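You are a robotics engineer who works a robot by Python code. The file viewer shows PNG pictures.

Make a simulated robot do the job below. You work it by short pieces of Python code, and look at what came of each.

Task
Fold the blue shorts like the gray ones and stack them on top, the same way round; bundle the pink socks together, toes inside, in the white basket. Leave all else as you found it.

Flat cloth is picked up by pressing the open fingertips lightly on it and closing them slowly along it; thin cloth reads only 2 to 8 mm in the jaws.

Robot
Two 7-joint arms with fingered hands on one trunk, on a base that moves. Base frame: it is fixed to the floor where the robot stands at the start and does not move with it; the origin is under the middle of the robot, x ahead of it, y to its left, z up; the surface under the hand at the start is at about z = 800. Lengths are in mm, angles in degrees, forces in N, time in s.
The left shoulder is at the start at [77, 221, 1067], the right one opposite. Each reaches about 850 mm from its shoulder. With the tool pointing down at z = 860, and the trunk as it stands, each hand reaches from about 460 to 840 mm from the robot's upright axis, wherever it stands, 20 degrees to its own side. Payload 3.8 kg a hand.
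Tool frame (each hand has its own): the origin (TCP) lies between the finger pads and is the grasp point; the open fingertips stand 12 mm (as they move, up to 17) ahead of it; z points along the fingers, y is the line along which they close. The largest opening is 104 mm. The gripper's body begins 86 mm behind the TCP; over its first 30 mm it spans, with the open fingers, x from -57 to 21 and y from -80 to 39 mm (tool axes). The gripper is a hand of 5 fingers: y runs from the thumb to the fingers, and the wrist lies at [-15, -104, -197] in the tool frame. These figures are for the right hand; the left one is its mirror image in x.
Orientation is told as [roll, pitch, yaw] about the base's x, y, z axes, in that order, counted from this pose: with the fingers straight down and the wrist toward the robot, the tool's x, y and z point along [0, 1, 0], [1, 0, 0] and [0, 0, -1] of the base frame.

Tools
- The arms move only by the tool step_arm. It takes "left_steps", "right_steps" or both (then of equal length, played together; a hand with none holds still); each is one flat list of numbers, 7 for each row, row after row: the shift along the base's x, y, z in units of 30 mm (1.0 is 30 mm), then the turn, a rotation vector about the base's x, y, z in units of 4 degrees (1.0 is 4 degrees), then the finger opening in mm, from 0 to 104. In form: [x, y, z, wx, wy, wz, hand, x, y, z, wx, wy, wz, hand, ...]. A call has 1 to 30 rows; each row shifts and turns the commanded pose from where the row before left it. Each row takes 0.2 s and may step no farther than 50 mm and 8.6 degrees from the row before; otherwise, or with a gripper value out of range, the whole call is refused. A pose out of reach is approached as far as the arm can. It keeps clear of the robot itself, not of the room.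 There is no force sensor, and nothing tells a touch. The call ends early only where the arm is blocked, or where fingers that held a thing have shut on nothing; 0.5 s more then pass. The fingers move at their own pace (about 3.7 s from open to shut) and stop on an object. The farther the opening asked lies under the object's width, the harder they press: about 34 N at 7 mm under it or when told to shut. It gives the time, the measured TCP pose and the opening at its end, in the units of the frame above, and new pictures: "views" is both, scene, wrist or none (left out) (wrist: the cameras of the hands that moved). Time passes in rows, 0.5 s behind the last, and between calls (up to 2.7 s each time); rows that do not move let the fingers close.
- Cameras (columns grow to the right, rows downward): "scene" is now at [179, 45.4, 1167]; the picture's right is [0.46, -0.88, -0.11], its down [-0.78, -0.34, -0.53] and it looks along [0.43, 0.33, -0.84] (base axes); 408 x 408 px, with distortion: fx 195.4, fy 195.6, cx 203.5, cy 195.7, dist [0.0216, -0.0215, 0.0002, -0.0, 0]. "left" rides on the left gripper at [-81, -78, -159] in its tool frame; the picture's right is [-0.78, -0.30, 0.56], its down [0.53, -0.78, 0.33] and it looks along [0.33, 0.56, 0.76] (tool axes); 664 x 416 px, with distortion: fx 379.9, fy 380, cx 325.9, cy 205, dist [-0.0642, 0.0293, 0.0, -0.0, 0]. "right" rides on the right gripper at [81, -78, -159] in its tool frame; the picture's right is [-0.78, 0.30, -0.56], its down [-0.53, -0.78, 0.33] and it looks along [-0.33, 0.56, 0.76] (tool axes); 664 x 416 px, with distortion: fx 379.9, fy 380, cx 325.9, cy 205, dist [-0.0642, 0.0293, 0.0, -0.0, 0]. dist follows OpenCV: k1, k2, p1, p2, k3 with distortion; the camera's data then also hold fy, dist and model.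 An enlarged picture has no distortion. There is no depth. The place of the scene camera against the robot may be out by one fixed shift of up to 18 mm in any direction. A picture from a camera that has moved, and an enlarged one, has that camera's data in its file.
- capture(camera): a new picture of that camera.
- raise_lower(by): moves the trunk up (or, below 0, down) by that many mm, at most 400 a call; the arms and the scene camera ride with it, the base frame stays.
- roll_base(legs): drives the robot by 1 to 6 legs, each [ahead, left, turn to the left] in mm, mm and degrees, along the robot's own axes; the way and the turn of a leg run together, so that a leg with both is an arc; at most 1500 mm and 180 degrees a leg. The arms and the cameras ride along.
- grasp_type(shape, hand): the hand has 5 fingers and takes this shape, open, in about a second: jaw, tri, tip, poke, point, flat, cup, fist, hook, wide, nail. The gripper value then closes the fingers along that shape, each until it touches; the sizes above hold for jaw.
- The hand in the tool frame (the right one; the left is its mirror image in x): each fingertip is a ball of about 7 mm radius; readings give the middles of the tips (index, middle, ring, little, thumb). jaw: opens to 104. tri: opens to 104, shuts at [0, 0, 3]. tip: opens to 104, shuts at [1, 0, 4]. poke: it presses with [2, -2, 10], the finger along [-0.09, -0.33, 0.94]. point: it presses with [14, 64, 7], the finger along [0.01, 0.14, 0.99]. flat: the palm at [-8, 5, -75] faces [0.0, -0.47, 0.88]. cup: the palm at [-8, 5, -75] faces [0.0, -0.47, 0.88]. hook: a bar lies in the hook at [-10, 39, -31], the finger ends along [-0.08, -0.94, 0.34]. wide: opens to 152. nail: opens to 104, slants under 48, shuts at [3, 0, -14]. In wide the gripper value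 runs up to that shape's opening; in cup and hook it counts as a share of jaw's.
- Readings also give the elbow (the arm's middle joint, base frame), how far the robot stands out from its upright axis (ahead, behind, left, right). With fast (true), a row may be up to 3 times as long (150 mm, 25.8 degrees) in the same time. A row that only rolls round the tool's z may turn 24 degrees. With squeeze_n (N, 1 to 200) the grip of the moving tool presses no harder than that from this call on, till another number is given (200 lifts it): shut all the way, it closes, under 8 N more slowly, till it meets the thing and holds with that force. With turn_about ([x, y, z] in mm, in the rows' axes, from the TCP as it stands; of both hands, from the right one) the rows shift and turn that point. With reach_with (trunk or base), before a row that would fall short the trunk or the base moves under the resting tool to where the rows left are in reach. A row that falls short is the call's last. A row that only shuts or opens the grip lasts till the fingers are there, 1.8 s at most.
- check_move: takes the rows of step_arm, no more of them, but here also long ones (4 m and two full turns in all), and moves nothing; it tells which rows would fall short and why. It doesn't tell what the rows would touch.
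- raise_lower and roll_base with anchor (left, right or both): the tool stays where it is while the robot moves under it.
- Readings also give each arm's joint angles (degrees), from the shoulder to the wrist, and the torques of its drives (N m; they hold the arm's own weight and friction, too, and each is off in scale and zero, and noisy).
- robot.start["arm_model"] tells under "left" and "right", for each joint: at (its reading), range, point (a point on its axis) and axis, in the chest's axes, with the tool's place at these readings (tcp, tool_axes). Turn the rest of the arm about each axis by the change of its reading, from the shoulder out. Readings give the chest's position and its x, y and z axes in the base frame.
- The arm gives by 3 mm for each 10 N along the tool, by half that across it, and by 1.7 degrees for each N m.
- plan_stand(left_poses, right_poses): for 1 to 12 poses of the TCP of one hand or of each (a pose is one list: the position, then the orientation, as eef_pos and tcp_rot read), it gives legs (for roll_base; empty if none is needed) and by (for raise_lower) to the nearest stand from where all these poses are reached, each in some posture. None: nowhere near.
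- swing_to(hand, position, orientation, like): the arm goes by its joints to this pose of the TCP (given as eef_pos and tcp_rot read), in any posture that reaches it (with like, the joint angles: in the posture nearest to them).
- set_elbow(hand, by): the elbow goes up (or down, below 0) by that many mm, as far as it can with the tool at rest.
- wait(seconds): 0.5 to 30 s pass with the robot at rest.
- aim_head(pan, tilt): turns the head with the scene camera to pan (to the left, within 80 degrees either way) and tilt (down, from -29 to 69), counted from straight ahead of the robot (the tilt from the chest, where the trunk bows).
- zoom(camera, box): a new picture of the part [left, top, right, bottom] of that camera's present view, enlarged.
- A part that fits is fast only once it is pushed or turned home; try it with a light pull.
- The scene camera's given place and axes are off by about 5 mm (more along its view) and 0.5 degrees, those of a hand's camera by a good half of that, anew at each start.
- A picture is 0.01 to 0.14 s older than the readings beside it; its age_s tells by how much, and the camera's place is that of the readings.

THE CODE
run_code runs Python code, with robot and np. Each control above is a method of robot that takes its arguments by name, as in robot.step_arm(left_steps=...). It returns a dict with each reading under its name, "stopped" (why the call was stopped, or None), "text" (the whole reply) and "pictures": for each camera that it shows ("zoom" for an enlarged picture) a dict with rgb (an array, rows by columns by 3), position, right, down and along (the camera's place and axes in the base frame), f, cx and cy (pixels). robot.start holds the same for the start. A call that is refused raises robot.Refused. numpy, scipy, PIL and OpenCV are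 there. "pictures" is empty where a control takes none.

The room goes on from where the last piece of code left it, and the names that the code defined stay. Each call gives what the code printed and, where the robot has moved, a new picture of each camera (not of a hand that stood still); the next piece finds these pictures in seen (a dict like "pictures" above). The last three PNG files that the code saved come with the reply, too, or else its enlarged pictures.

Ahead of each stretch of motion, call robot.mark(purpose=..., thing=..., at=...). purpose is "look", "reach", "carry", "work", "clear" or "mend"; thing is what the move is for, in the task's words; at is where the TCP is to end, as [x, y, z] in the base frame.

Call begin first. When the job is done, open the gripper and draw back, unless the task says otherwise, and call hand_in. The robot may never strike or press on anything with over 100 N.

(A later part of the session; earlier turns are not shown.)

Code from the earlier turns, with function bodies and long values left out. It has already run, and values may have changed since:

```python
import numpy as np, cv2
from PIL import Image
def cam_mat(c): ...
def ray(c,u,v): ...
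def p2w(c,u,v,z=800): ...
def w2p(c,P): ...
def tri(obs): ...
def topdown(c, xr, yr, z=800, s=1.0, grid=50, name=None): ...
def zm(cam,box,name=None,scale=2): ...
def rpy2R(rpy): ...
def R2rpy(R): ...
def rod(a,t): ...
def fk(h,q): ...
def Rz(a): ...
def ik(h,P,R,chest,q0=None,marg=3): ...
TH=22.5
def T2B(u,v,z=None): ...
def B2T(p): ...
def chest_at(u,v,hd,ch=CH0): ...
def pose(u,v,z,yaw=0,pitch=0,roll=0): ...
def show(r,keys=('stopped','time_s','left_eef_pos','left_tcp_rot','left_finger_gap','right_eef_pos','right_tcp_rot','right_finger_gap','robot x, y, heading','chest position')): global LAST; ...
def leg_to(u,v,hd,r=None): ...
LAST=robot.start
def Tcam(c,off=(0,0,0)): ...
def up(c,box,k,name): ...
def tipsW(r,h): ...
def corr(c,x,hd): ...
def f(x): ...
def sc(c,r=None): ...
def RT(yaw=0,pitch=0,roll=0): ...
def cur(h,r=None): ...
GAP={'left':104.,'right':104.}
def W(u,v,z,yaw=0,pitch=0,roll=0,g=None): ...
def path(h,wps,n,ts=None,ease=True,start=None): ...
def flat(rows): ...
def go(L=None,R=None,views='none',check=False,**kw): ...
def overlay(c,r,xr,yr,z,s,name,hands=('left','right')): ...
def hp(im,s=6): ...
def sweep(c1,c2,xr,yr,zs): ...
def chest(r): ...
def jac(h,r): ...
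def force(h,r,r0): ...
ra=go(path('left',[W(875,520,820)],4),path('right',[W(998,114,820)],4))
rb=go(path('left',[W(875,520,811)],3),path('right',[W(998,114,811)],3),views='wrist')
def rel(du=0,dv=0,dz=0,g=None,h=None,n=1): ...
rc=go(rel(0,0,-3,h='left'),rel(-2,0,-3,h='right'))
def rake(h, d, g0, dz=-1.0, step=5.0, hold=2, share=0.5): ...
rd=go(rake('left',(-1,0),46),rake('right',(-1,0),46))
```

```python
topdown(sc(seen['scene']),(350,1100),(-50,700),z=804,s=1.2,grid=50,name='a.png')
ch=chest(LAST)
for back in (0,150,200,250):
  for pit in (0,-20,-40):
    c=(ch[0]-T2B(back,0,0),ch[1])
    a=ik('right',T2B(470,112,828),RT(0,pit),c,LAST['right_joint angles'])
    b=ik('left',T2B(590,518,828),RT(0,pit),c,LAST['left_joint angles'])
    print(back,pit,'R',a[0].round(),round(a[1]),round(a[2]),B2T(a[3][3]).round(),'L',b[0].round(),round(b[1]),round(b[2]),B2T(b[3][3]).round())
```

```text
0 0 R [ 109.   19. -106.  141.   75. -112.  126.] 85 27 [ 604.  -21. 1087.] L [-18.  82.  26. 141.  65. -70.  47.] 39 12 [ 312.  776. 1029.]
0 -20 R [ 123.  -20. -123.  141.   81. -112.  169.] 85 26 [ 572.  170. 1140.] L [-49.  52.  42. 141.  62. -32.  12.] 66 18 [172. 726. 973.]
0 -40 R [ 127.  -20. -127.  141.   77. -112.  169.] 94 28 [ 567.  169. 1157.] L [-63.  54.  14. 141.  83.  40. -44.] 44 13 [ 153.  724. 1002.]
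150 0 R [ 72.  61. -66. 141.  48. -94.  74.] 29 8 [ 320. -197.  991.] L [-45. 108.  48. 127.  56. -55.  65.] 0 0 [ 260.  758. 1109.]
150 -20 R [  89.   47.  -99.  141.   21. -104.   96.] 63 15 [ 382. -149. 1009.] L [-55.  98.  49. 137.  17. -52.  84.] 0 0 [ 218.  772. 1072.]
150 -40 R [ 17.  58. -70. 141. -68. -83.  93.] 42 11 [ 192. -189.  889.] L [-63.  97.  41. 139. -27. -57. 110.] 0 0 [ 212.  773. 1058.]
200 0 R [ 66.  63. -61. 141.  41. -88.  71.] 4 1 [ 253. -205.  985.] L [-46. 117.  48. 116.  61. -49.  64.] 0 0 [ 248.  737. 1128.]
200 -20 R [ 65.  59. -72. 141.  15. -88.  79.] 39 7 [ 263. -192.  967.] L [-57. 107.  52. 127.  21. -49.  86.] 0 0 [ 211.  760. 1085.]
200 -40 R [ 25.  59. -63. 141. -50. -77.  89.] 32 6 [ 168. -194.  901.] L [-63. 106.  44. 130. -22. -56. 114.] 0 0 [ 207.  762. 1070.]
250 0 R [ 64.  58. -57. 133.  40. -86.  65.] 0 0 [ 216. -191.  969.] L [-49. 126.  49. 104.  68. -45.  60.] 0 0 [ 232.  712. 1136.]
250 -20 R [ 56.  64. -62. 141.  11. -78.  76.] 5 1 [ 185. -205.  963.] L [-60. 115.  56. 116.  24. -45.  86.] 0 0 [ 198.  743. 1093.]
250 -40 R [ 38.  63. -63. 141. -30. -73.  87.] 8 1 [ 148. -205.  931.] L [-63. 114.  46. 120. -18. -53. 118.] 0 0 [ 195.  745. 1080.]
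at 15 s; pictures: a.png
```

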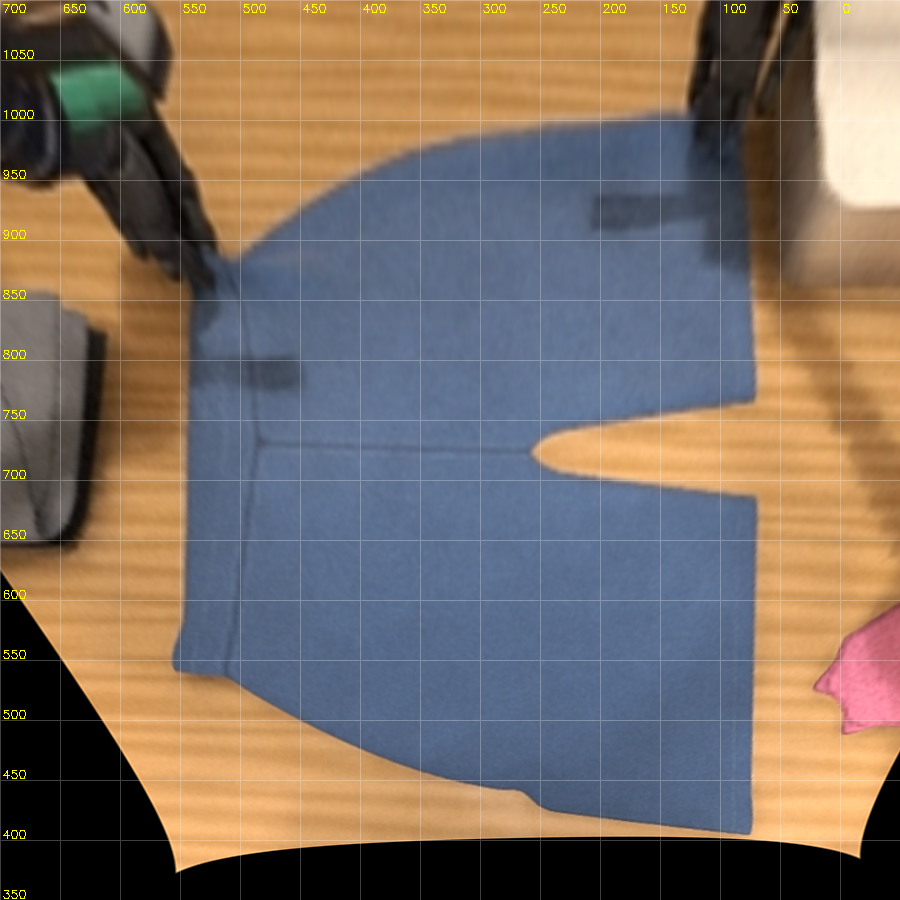

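```python
Lr=path('left',[W(848,517,838),W(805,515,890,pitch=-4),W(748,513,918,pitch=-8)],12,ts=[0.2,0.6,1])
Rr=path('right',[W(965,114,850),W(915,116,940,pitch=-8),W(850,120,1000,pitch=-18)],12,ts=[0.2,0.6,1])
c=robot.check_move(left_steps=flat(Lr),right_steps=flat(Rr)); print(c['text'][:300])
if c['text'].startswith('every row'):
    robot.mark(purpose='work',thing='blue shorts',at=list(T2B(480,116,830)))
    r=go(Lr,Rr,views='both')
```

```text
every row is in reach
left fingertips at the last pose, as now bent (base frame): [[507.0, 762.0, 913.0], [500.0, 775.0, 914.0], [488.0, 788.0, 916.0], [482.0, 803.0, 928.0], [494.0, 759.0, 916.0]]
right fingertips at the last pose, as now bent (base frame): [[749.0, 448.0, 998.0], [750.0, 428.0, 99
stopped : None
time_s : 17.5
left_eef_pos : [494.2, 760.8, 915.4]
left_tcp_rot : [0.1, -7.6, 23.1]
left_finger_gap : 1.0
right_eef_pos : [739.2, 436.3, 997.4]
right_tcp_rot : [-0.3, -17.7, 22.5]
right_finger_gap : 1.8
robot x, y, heading : [122.5, 335.0, 23.8]
chest position : [154.4, 349.3, 1076.3]
left T: [747.7 513.8 915.4] q [-31.1, 105.3, 48.2, 131.3, 60.3, -60.1, 64.2] elbow [ 389.  762. 1123.]
right T: [849.9 120.2 997.4] q [82.5, 45.0, -50.7, 114.5, 38.0, -87.5, 52.8] elbow [ 537. -143. 1004.]
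robot T [241.4 262.6] 1.3
at 18 s; pictures: scene, right, left
```

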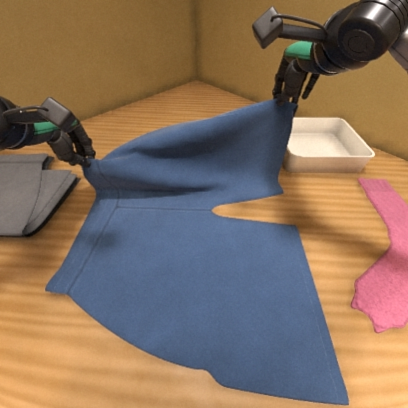

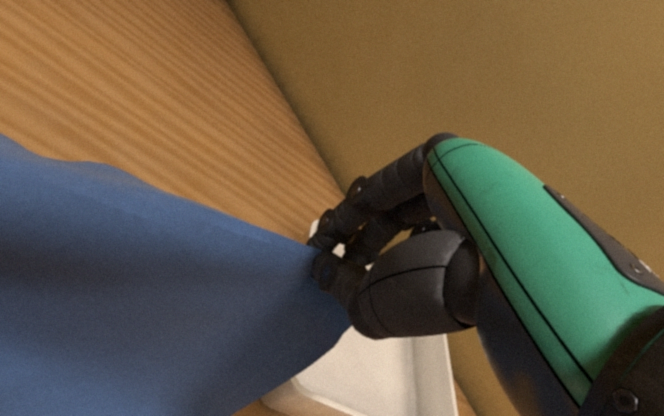

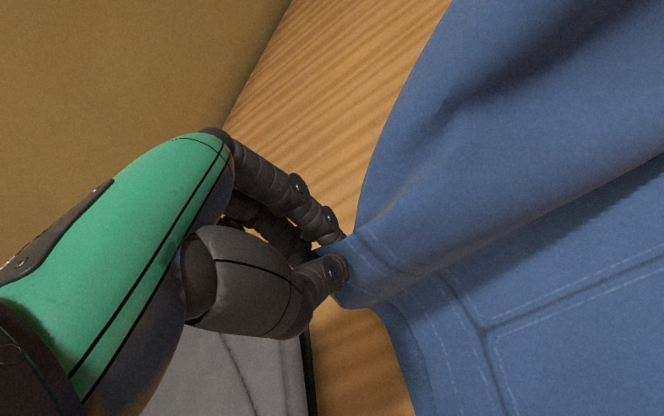

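```python
ra=go(path('left',[W(742,513,924,pitch=-10)],2),path('right',[W(848,120,1004,pitch=-20)],2)) if False else None
leg=leg_to(-29,262.6,1.3); print(leg)
r=robot.roll_base(legs=[[-270,0,0]],anchor='left'); show(r); print(r['text'][:200])
```

```text
[-270.30507546380005, 6.11315195522773, 0.0]
stopped : None
time_s : 23.4
left_eef_pos : [496.8, 761.9, 915.5]
left_tcp_rot : [0.2, -7.7, 23.0]
left_finger_gap : 1.0
right_eef_pos : [525.1, 344.1, 997.7]
right_tcp_rot : [-0.3, -17.6, 22.5]
right_finger_gap : 1.8
robot x, y, heading : [-91.8, 240.7, 23.5]
chest position : [-59.7, 255.9, 1076.4]
left T: [750.5 513.8 915.5] q [-53.9, 144.3, 56.5, 68.7, 87.2, -40.4, 39.4] elbow [ 314.  635. 1148.]
right T: [616.8 117.  997.7] q [82.6, 44.7, -50.7, 114.2, 38.0, -87.6, 52.7] elbow [ 304. -146. 1004.]
robot T [  7.3 257.5] 1.0
time_s: 23.4
left_eef_pos: [496.8, 761.9, 915.5]
left_tcp_rot: [0.2, -7.7, 23.0]
left_finger_gap: 1.0
left_shape: jaw
left_fingertips: [[-7.9, 13.4, 5.0], [11.3, 5.9, 3.1], [26.8, 3.9, 0.5], [43.0, 3.
at 24 s; pictures: scene, right
```

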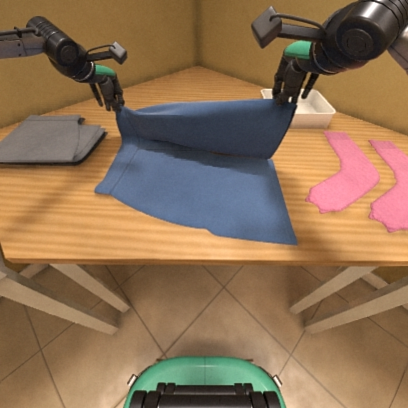

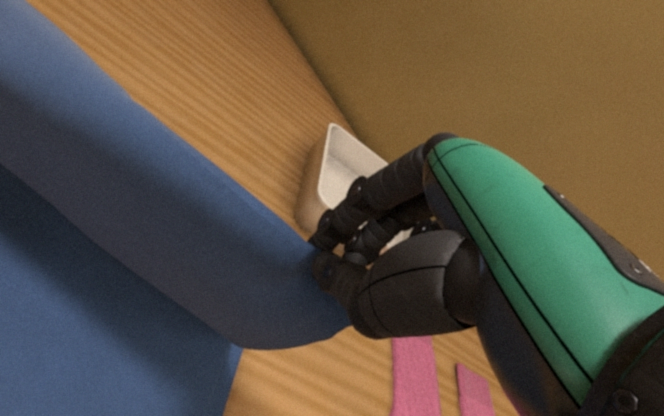

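```python
print(r['text'][-700:])
Lc=robot.capture(camera='left')['pictures']['left']; Image.fromarray(Lc['rgb']).save('b.png')
Zs=zm('scene',[85,60,315,290],'a.png')
topdown(sc(Zs),(350,1100),(-50,700),z=804,s=1.2,grid=50,name='c.png');
```

```text
8.1]
right_eef_pos: [525.1, 344.1, 997.7]
right_tcp_rot: [-0.3, -17.6, 22.5]
right_finger_gap: 1.8
right_shape: jaw
right_fingertips: [[7.9, 12.9, 5.4], [-11.4, 6.0, 3.2], [-27.2, 2.3, -0.3], [-42.8, 4.9, -12.3], [3.3, 3.1, -0.8]]
right_joint angles: [82.6, 44.7, -50.7, 114.2, 38.0, -87.6, 52.7]
right_joint torques: [14.74, 2.06, 9.1, 0.49, -0.89, 0.31, 0.08]
right_elbow: [337.2, -18.8, 1003.8]
trunk travel left (down, up): [-154.0, 302.0]
robot x, y, heading: [-91.8, 240.7, 23.5]
stands out: [800.0, 360.0, 450.0, 490.0]
chest position: [-59.7, 255.9, 1076.4]
chest axes: [[0.8909, 0.3877, -0.2365], [-0.399, 0.9169, 0.0], [0.2168, 0.0943, 0.9716]]
head pan, tilt: [-0.1, 35.9]
cut short: leg 1
at 24 s; pictures: b.png, a.png, c.png
```

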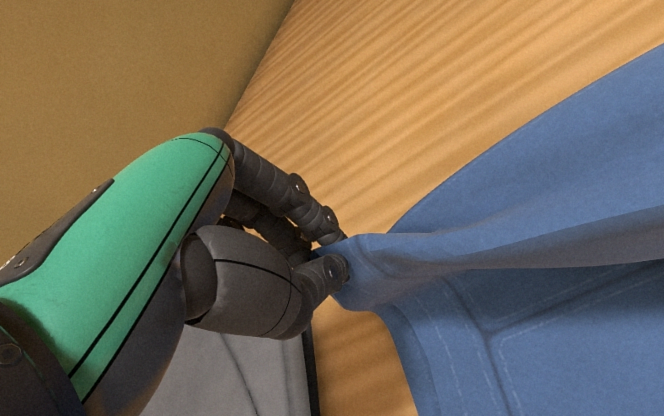

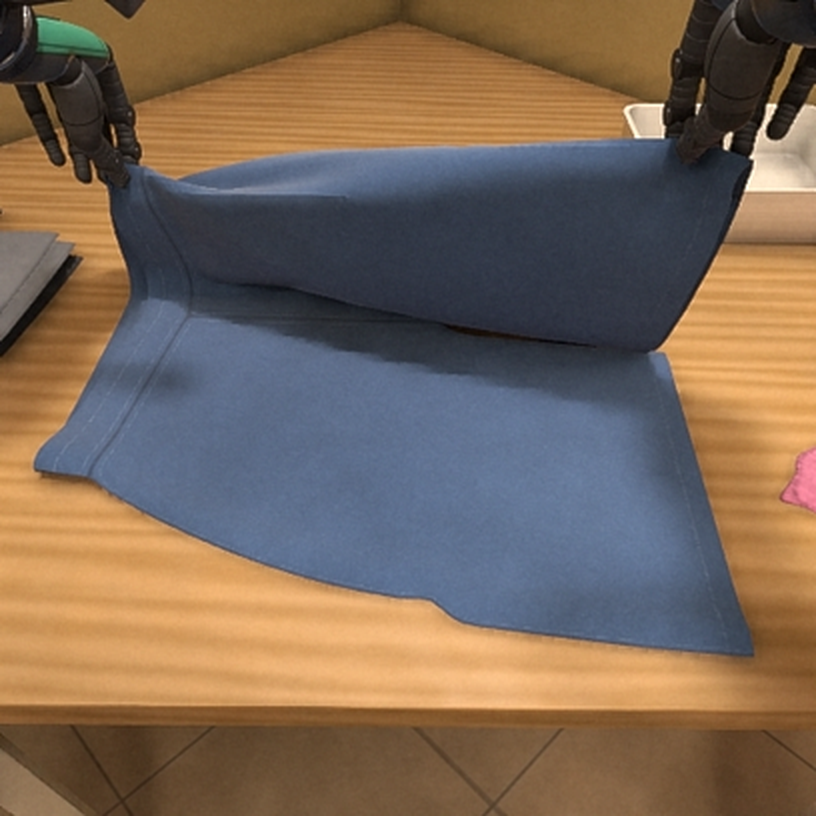

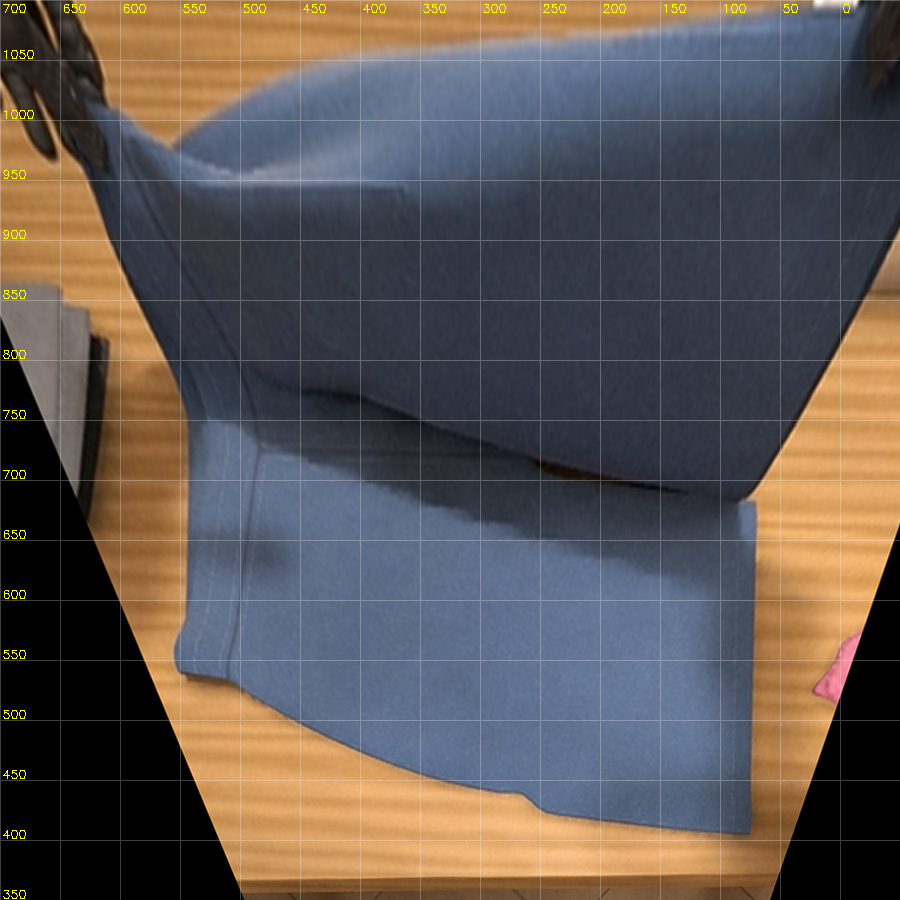

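```python
for pit in (-25,-35,-45):
    Lr=path('left',[W(690,515,905,pitch=pit*0.6),W(635,518,870,pitch=pit*0.9),W(612,521,834,pitch=pit)],12,ts=[0.35,0.7,1])
    Rr=path('right',[W(560,118,950,pitch=pit*0.8),W(505,119,885,pitch=pit),W(478,120,834,pitch=pit)],12,ts=[0.35,0.7,1])
    c=robot.check_move(left_steps=flat(Lr),right_steps=flat(Rr)); print(pit,c['text'][:500].split('left fingertips')[0])
```

```text
-25 right hand would fall short: row 10 (row 10: joint 4 at its end (1 is at the shoulder); short by 16.0 mm and 0.0 degrees; the last pose is in reach with the trunk moved by 50.0 mm; with reach_with the robot looks for a place from which the rows are in reach)

-35 right hand would fall short: row 8, 9, 11 (row 8: joint 4 at its end (1 is at the shoulder); short by 19.0 mm and 2.0 degrees; the last pose is in reach with the trunk moved by 50.0 mm; with reach_with the robot looks for a place from which the rows are in reach)

-45 right hand would fall short: row 7, 8 (row 7: joint 4 at its end (1 is at the shoulder); short by 7.0 mm and 1.0 degrees; another posture of the arm reaches the last pose; with reach_with the robot looks for a place from which the rows are in reach)
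at 24 s; pictures: scene
```

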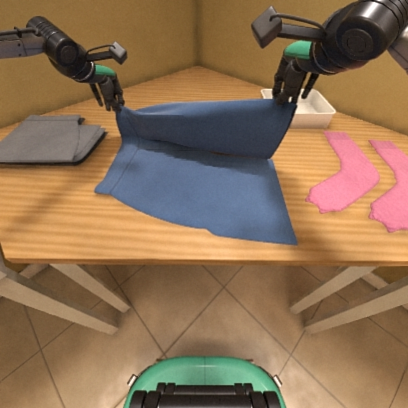

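```python
r=robot.roll_base(legs=[[-52,0,0]]); show(r)
pit=-38
Lr=path('left',[W(660,516,893,pitch=pit*0.65),W(630,519,865,pitch=pit*0.95),W(614,521,838,pitch=pit)],11,ts=[0.4,0.72,1])
Rr=path('right',[W(535,118,935,pitch=pit*0.85),W(500,119,880,pitch=pit),W(482,120,838,pitch=pit)],11,ts=[0.4,0.72,1])
c=robot.check_move(left_steps=flat(Lr),right_steps=flat(Rr)); print(pit,c['text'][:500].split('left fingertips')[0])
if c['text'].startswith('every row'):
    r=go(Lr,Rr,views='both')
    Zs=zm('scene',[85,80,315,310],'a.png')
    topdown(sc(Zs),(350,1100),(-50,700),z=804,s=1.2,grid=50,name='c.png');
```

```text
stopped : None
time_s : 25.4
left_eef_pos : [449.6, 741.7, 913.7]
left_tcp_rot : [0.2, -7.6, 23.0]
left_finger_gap : 1.0
right_eef_pos : [477.9, 323.6, 996.1]
right_tcp_rot : [-0.3, -17.4, 22.5]
right_finger_gap : 1.8
robot x, y, heading : [-142.6, 217.5, 23.5]
chest position : [-106.5, 235.5, 1076.3]
left T: [699.2 513.2 913.7] q [-53.9, 144.3, 56.4, 68.7, 87.1, -40.3, 39.5] elbow [ 261.  635. 1148.]
right T: [565.4 116.1 996.1] q [82.6, 44.7, -50.7, 114.2, 38.0, -87.6, 52.7] elbow [ 251. -147. 1004.]
robot T [-48.5 255.5] 1.0
-38 every row is in reach

stopped : None
time_s : 28.0
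left_eef_pos : [366.7, 715.9, 839.6]
left_tcp_rot : [-0.1, -38.1, 22.7]
left_finger_gap : 1.0
right_eef_pos : [397.8, 295.0, 838.6]
right_tcp_rot : [0.2, -38.2, 22.5]
right_finger_gap : 1.4
robot x, y, heading : [-142.7, 217.5, 23.5]
chest position : [-108.0, 234.8, 1076.2]
left T: [612.7 521.1 839.6] q [-57.1, 123.4, 43.1, 108.5, -10.3, -45.5, 120.9] elbow [ 195.  716. 1105.]
right T: [480.4 120.3 838.6] q [51.0, 60.0, -66.4, 136.3, -17.9, -72.3, 84.2] elbow [ 149. -199.  940.]
robot T [-48.6 255.6] 1.0
at 28 s; pictures: scene, right, left, a.png, c.png
```

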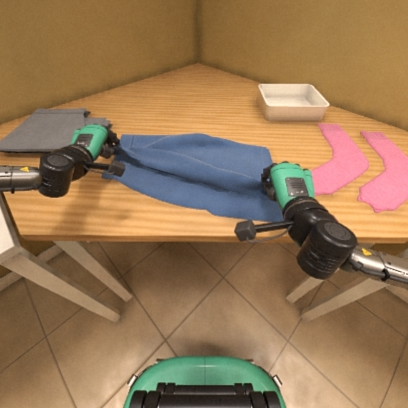

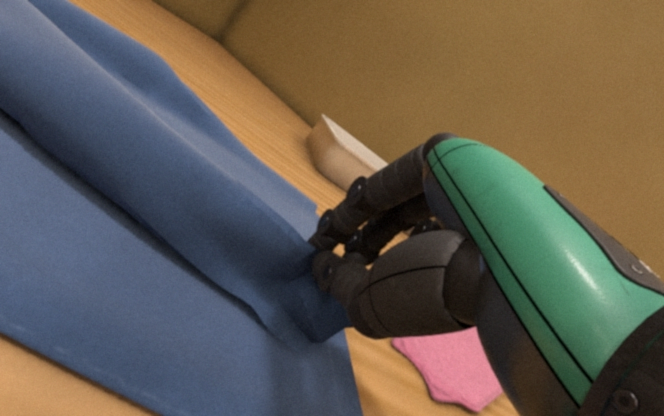

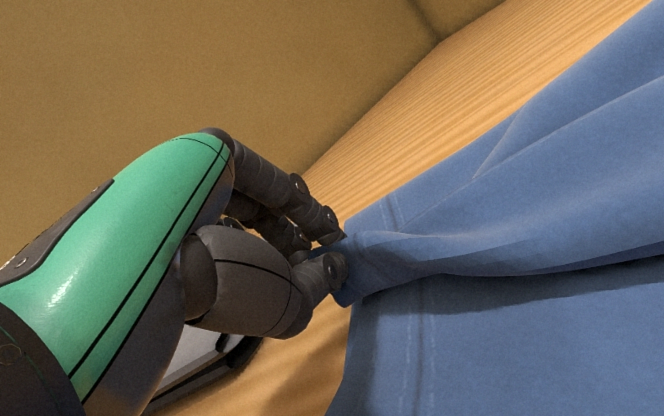

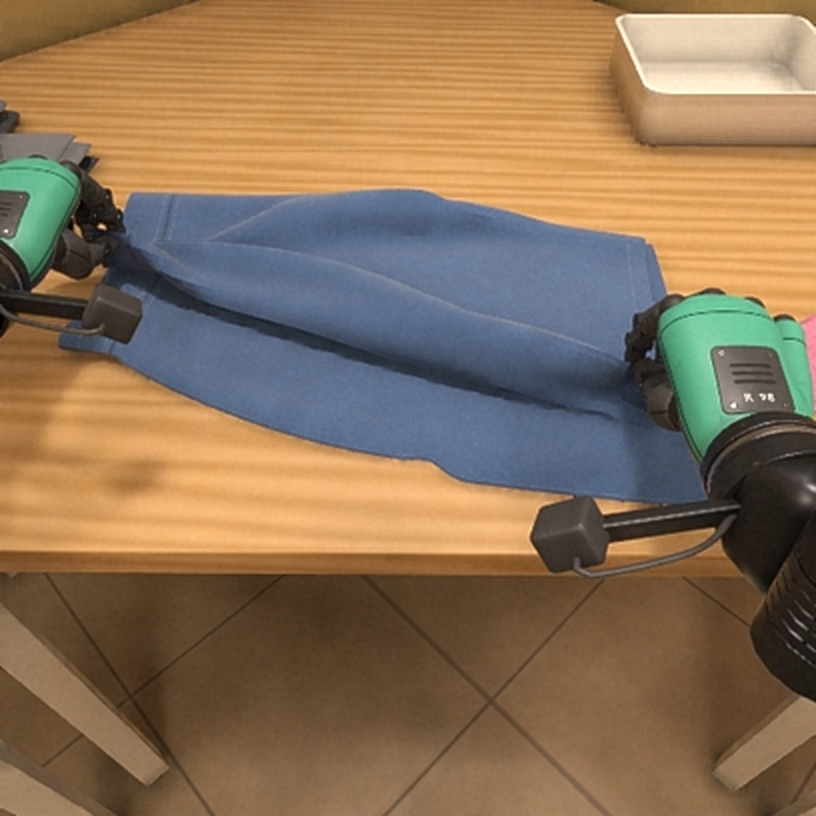

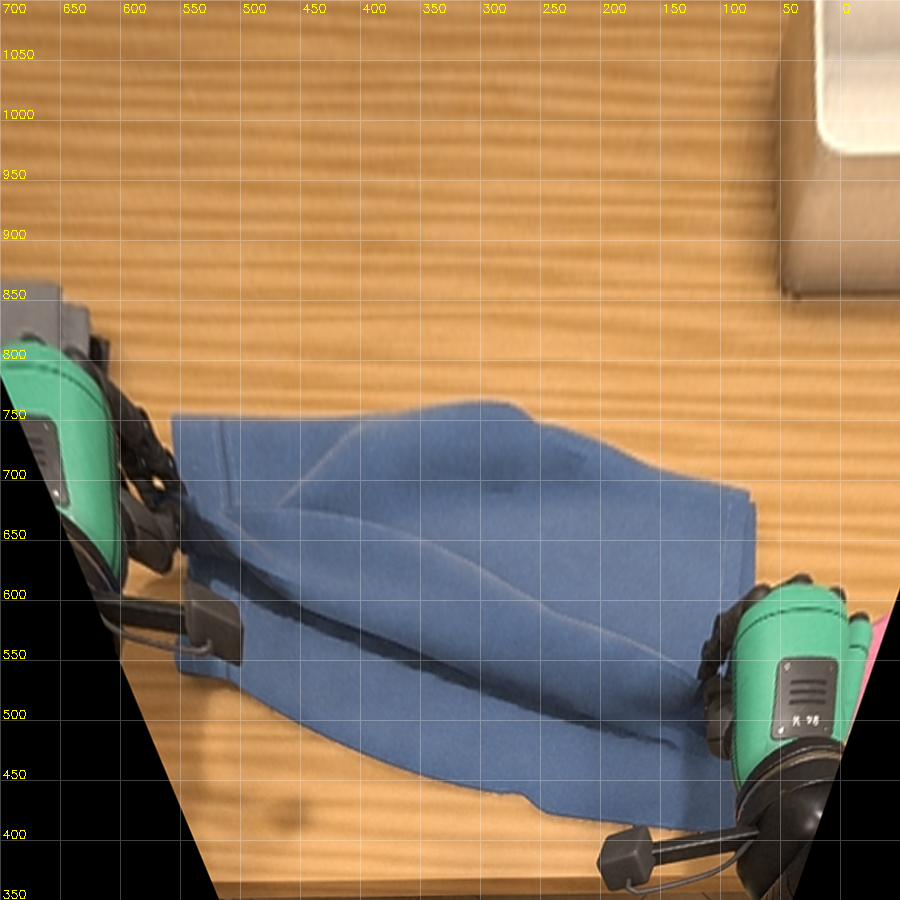

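```python
robot.mark(purpose='clear',thing='blue shorts',at=list(T2B(440,116,900)))
Lr=path('left',[W(604,519,836,pitch=-40,g=0),W(600,519,840,pitch=-40,g=40)],10,ts=[0.25,1],ease=False)
Rr=path('right',[W(470,116,836,pitch=-40,g=0),W(466,116,840,pitch=-40,g=40)],10,ts=[0.25,1],ease=False)
for rows in (Lr,Rr):
    for i,x in enumerate(rows): x[6]=0. if i<2 else min(40.,14.+5*(i-2))
c=robot.check_move(left_steps=flat(Lr),right_steps=flat(Rr)); print(c['text'][:500].split('left fingertips')[0])
if c['text'].startswith('every row'):
    r=go(Lr,Rr,views='both')
    Zs=zm('scene',[85,80,315,310],'a.png')
```

```text
every row is in reach

stopped : None
time_s : 31.6
left_eef_pos : [355.9, 709.0, 839.4]
left_tcp_rot : [0.0, -40.0, 22.5]
left_finger_gap : 39.5
right_eef_pos : [386.8, 285.6, 839.9]
right_tcp_rot : [0.0, -39.8, 22.5]
right_finger_gap : 40.2
robot x, y, heading : [-142.6, 217.5, 23.5]
chest position : [-109.0, 234.5, 1078.9]
left T: [600.1 518.8 839.4] q [-54.1, 124.6, 37.1, 111.0, -14.8, -49.2, 126.9] elbow [ 196.  713. 1117.]
right T: [466.7 115.8 839.9] q [48.6, 61.8, -67.3, 138.4, -22.3, -73.0, 86.2] elbow [ 138. -205.  944.]
robot T [-48.5 255.5] 1.0
at 32 s; pictures: scene, right, left, a.png
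```

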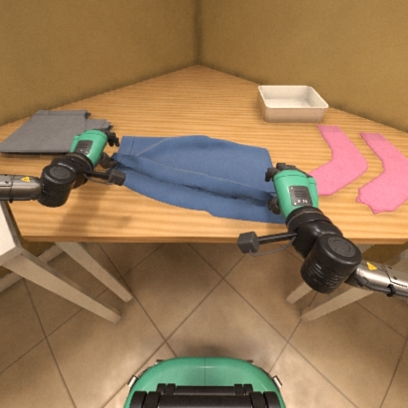

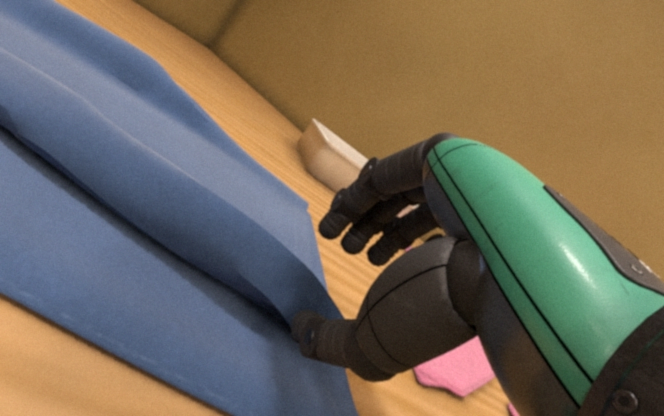

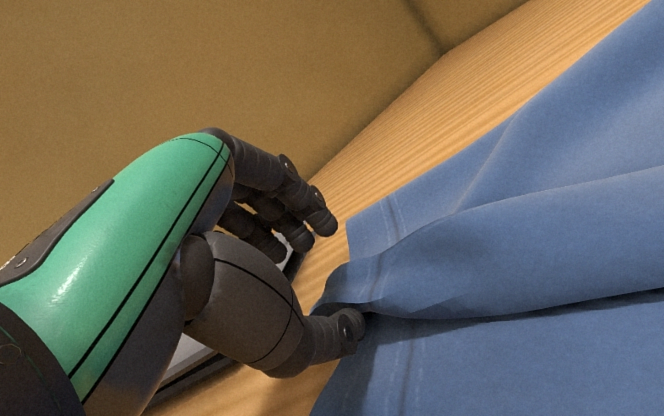

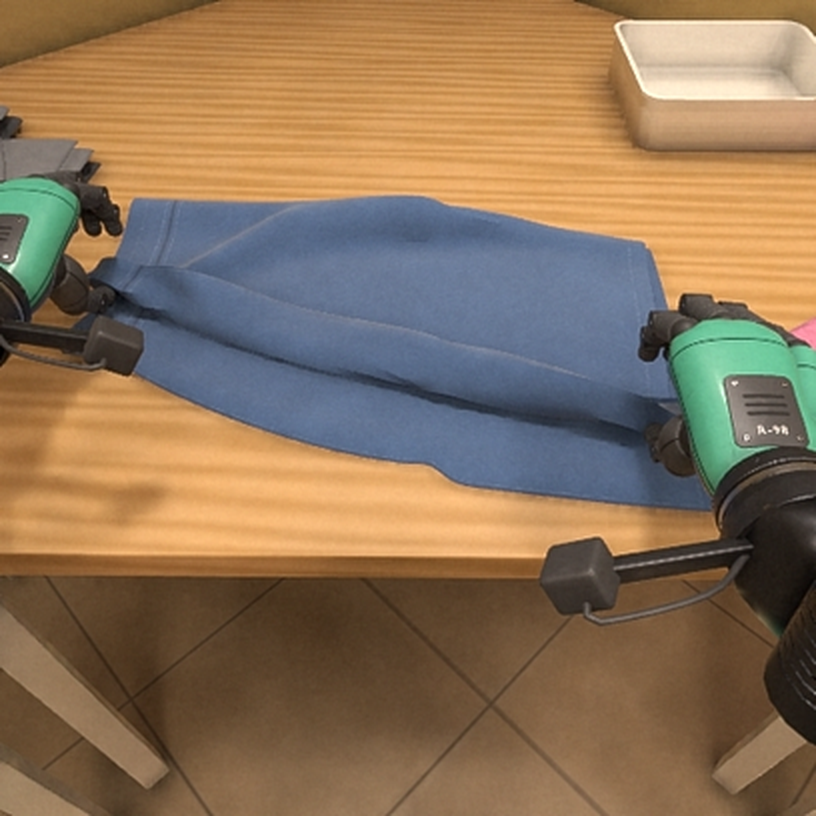

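```python
za=zm('left',[240,160,500,400],'a.png',1);zb=zm('right',[180,170,440,410],'b.png',1);zc=zm('scene',[95,125,185,215],'c.png');
```

```text
at 32 s; pictures: a.png, b.png, c.png
```

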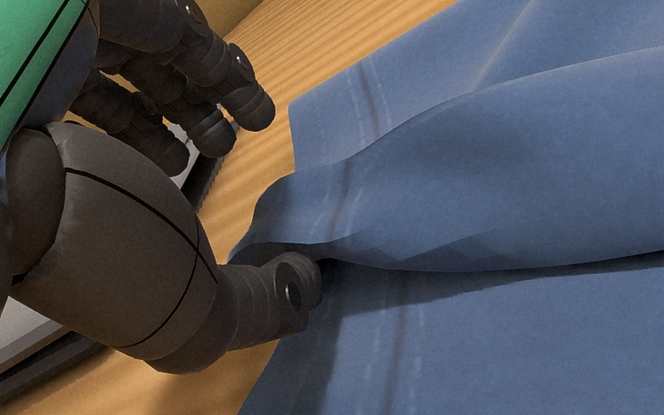

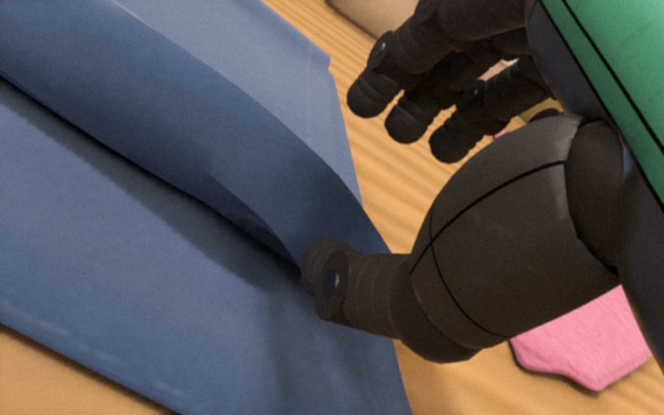

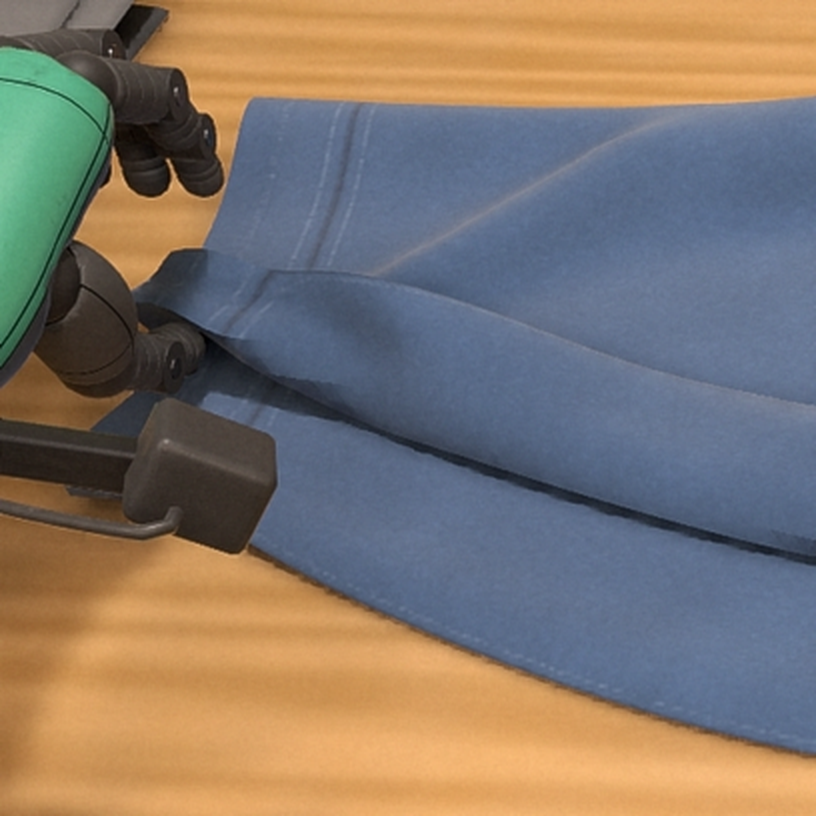

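```python
def curve3d(c1,pts1,c2,poly2,z0=795,z1=900):
    poly=np.array(poly2,float); out=[]
    dense=np.concatenate([np.linspace(poly[i],poly[i+1],40) for i in range(len(poly)-1)])
    for u,v in pts1:
        zs=np.arange(z0,z1,0.5); P=np.array([p2w(c1,u,v,zz) for zz in zs]); q=w2p(c2,P)
        d=np.linalg.norm(q[:,None]-dense[None],axis=2).min(1); i=d.argmin(); out.append(list(P[i].round())+[round(d[i],1)])
    return np.array(out)
Rc=Tcam(r['pictures']['right']); Lc=Tcam(r['pictures']['left'])
sZ=sc(Zs)
edge_scene=np.array([(100,258),(130,265),(165,266),(200,275),(260,297),(330,318),(420,333),(470,347),(560,371),(620,388),(665,400),(690,405)])/2
print('right cam', za['rgb'].shape)
print(curve3d(Tcam(zb),[(130,0),(200,55),(260,105),(320,152),(355,195),(385,250)],sZ,edge_scene))
print(curve3d(Rc,[(0,42),(60,80),(120,135),(180,180)],sZ,edge_scene))
e2=np.array([(172,250),(205,249),(265,270),(340,272),(420,286),(520,325),(650,370),(810,403)])/2
print(curve3d(Tcam(za),[(285,176),(340,160),(390,128),(460,95),(560,70),(660,50)],sc(zc),e2))
for h in('left','right'): print(np.array([B2T(p) for p in tipsW(r,h)]).round())
```

```text
right cam (415, 664, 3)
[[5.02e+02 1.95e+02 8.37e+02 5.00e-01]
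 [4.91e+02 1.69e+02 8.38e+02 4.00e-01]
 [4.82e+02 1.47e+02 8.38e+02 2.00e-01]
 [4.72e+02 1.26e+02 8.40e+02 3.00e-01]
 [4.73e+02 1.08e+02 8.34e+02 3.00e-01]
 [4.78e+02 8.20e+01 8.19e+02 2.60e+00]]
[[5.65e+02 3.25e+02 8.16e+02 3.00e-01]
 [5.48e+02 2.83e+02 8.22e+02 1.00e-01]
 [5.38e+02 2.39e+02 8.18e+02 2.00e-01]
 [5.19e+02 1.97e+02 8.22e+02 4.00e-01]]
[[6.16e+02 5.17e+02 8.34e+02 1.00e-01]
 [6.12e+02 4.98e+02 8.31e+02 4.00e-01]
 [6.10e+02 4.79e+02 8.32e+02 3.00e-01]
 [6.05e+02 4.57e+02 8.32e+02 3.00e-01]
 [6.00e+02 4.32e+02 8.26e+02 2.00e-01]
 [5.96e+02 4.11e+02 8.20e+02 0.00e+00]]
[[624. 512. 854.]
 [623. 530. 853.]
 [622. 547. 858.]
 [615. 561. 867.]
 [580. 520. 819.]]
[[490. 121. 854.]
 [490. 105. 854.]
 [488.  88. 856.]
 [481.  73. 867.]
 [448. 116. 820.]]
at 32 s; pictures: none, as the robot has not moved
```

```python
for uend,pe in ((398,-2),(405,0),(410,4),(415,6)):
    Lr=path('left',[W(607,519,830,pitch=-12),W(560,520,824,pitch=-4),W(522,521,825,pitch=-2)],12,ts=[0.42,0.75,1])
    Rr=path('right',[W(466,114,828,pitch=-12),W(430,112,824,pitch=-3),W(uend,110,825,pitch=pe)],12,ts=[0.42,0.75,1])
    c=robot.check_move(left_steps=flat(Lr),right_steps=flat(Rr)); print(uend,c['text'][:500].split('left fingertips')[0])
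    if c['text'].startswith('every row'): break
if c['text'].startswith('every row'):
    robot.mark(purpose='work',thing='blue shorts',at=list(T2B(uend,110,825)))
    r=go(Lr,Rr,views='both')
    Zs=zm('scene',[85,80,315,310],'a.png')
```

```text
398 every row is in reach

stopped : None
time_s : 34.6
left_eef_pos : [282.2, 680.8, 825.1]
left_tcp_rot : [-0.1, -2.1, 22.3]
left_finger_gap : 39.5
right_eef_pos : [325.2, 253.4, 825.4]
right_tcp_rot : [-0.1, -2.3, 22.3]
right_finger_gap : 40.6
robot x, y, heading : [-142.6, 217.5, 23.5]
chest position : [-108.3, 234.8, 1076.8]
left T: [521.2 521.  825.1] q [-31.0, 130.0, 25.8, 113.1, 62.0, -34.4, 74.5] elbow [ 179.  698. 1189.]
right T: [397.4 109.7 825.4] q [59.3, 62.0, -56.5, 141.3, 35.0, -87.7, 70.1] elbow [ 161. -205.  968.]
robot T [-48.5 255.5] 1.0
at 35 s; pictures: scene, right, left, a.png
```

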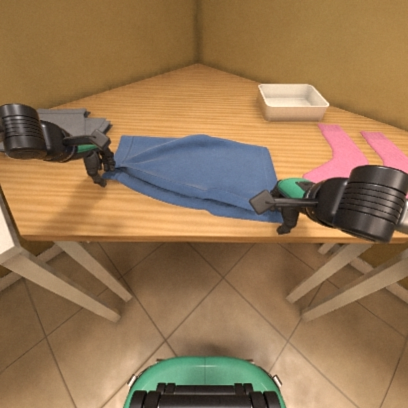

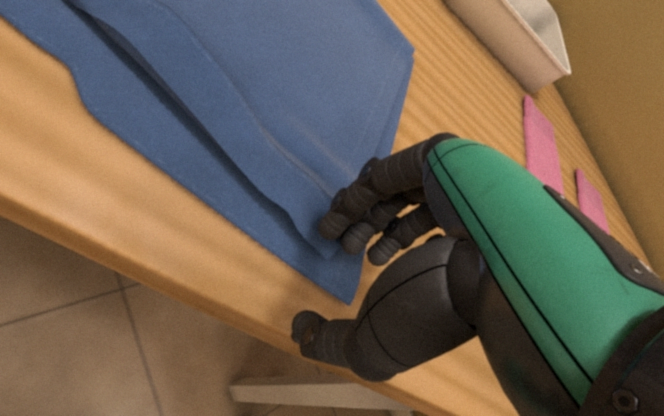

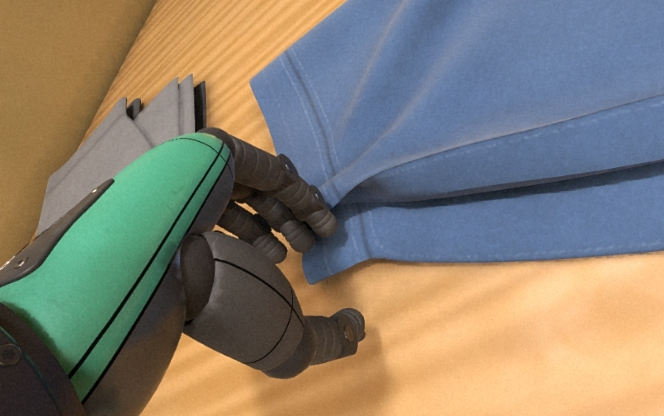

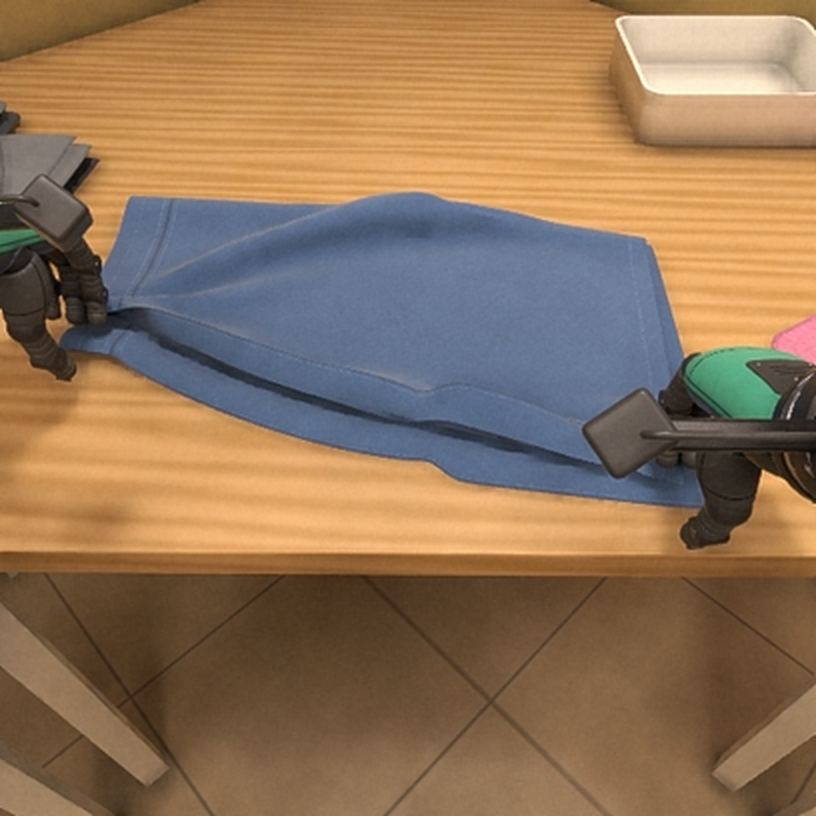

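```python
za=zm('left',[260,100,560,340],'a.png',2);zb=zm('right',[130,80,430,330],'b.png',2);
topdown(sc(Zs),(350,800),(0,620),z=808,s=1.8,grid=50,name='c.png');
```

```text
at 35 s; pictures: a.png, b.png, c.png
```

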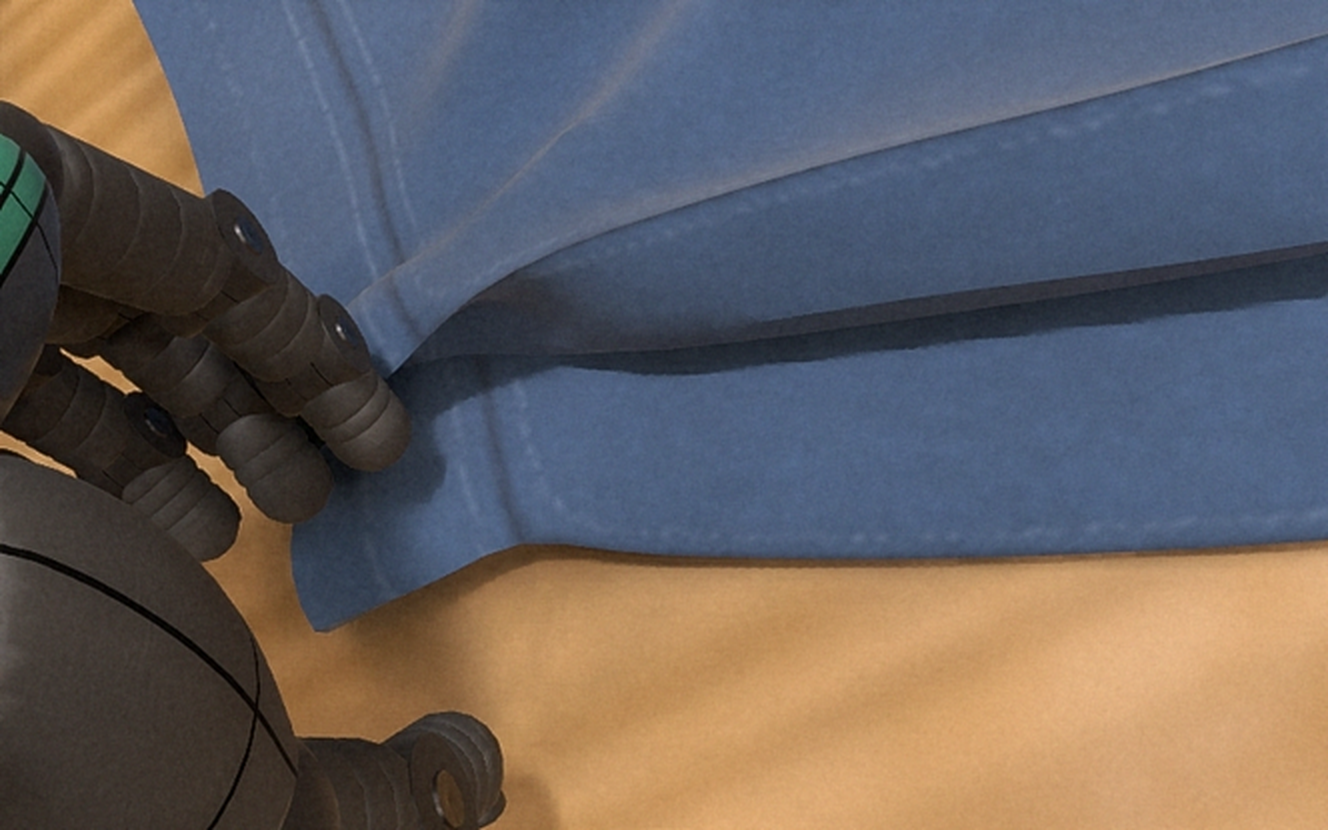

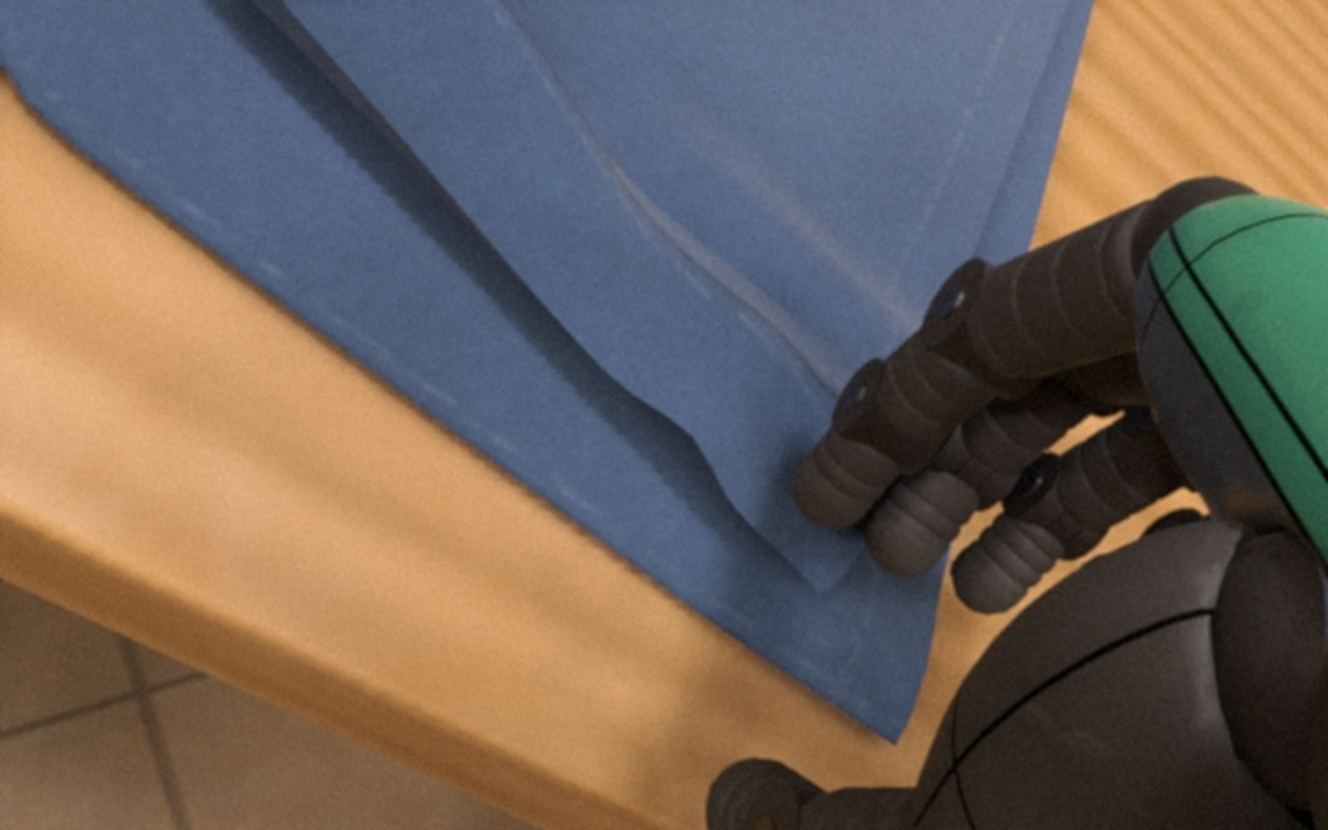

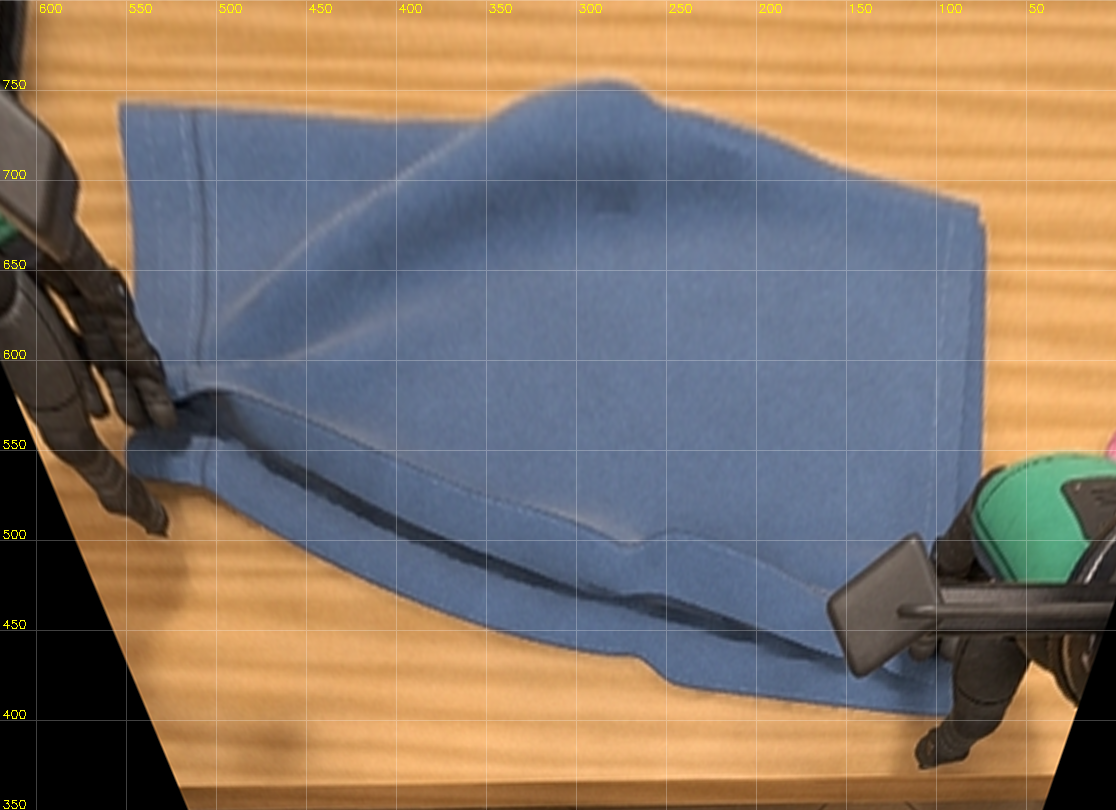

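```python
robot.mark(purpose='mend',thing='blue shorts',at=list(T2B(392,208,818)))
Lr=path('left',[W(525,505,850,yaw=-4),W(575,385,850,yaw=-20,pitch=4),W(580,358,819,yaw=-22,pitch=5)],11,ts=[0.2,0.7,1])
Lr+=path('left',[W(440,410,817.5,yaw=-22,pitch=5)],11,start=W(580,358,819,yaw=-22,pitch=5)[:2])
Rr=path('right',[W(410,118,850,yaw=2),W(525,192,848,yaw=8,pitch=4),W(535,200,819,yaw=8,pitch=5)],11,ts=[0.2,0.7,1])
Rr+=path('right',[W(385,205,817.5,yaw=8,pitch=5)],11,start=W(535,200,819,yaw=8,pitch=5)[:2])
c=robot.check_move(left_steps=flat(Lr),right_steps=flat(Rr)); print(c['text'][:500].split('left fingertips')[0])
if c['text'].startswith('every row'):
    r=go(Lr,Rr,views='both')
    Zs=zm('scene',[85,80,315,310],'a.png')
```

```text
every row is in reach

stopped : None
time_s : 39.3
left_eef_pos : [249.2, 547.0, 817.5]
left_tcp_rot : [-0.1, 5.1, 0.4]
left_finger_gap : 39.5
right_eef_pos : [277.4, 336.6, 817.4]
right_tcp_rot : [-0.1, 5.2, 30.7]
right_finger_gap : 40.6
robot x, y, heading : [-142.6, 217.5, 23.5]
chest position : [-108.3, 235.2, 1076.3]
left T: [439.6 410.  817.5] q [-47.4, 124.4, 50.5, 124.2, 68.0, -46.4, 54.1] elbow [ 191.  711. 1139.]
right T: [385.1 204.8 817.4] q [66.1, 41.2, -63.2, 132.4, 38.3, -97.2, 67.2] elbow [ 232. -130.  933.]
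robot T [-48.5 255.5] 1.0
at 39 s; pictures: scene, right, left, a.png
```

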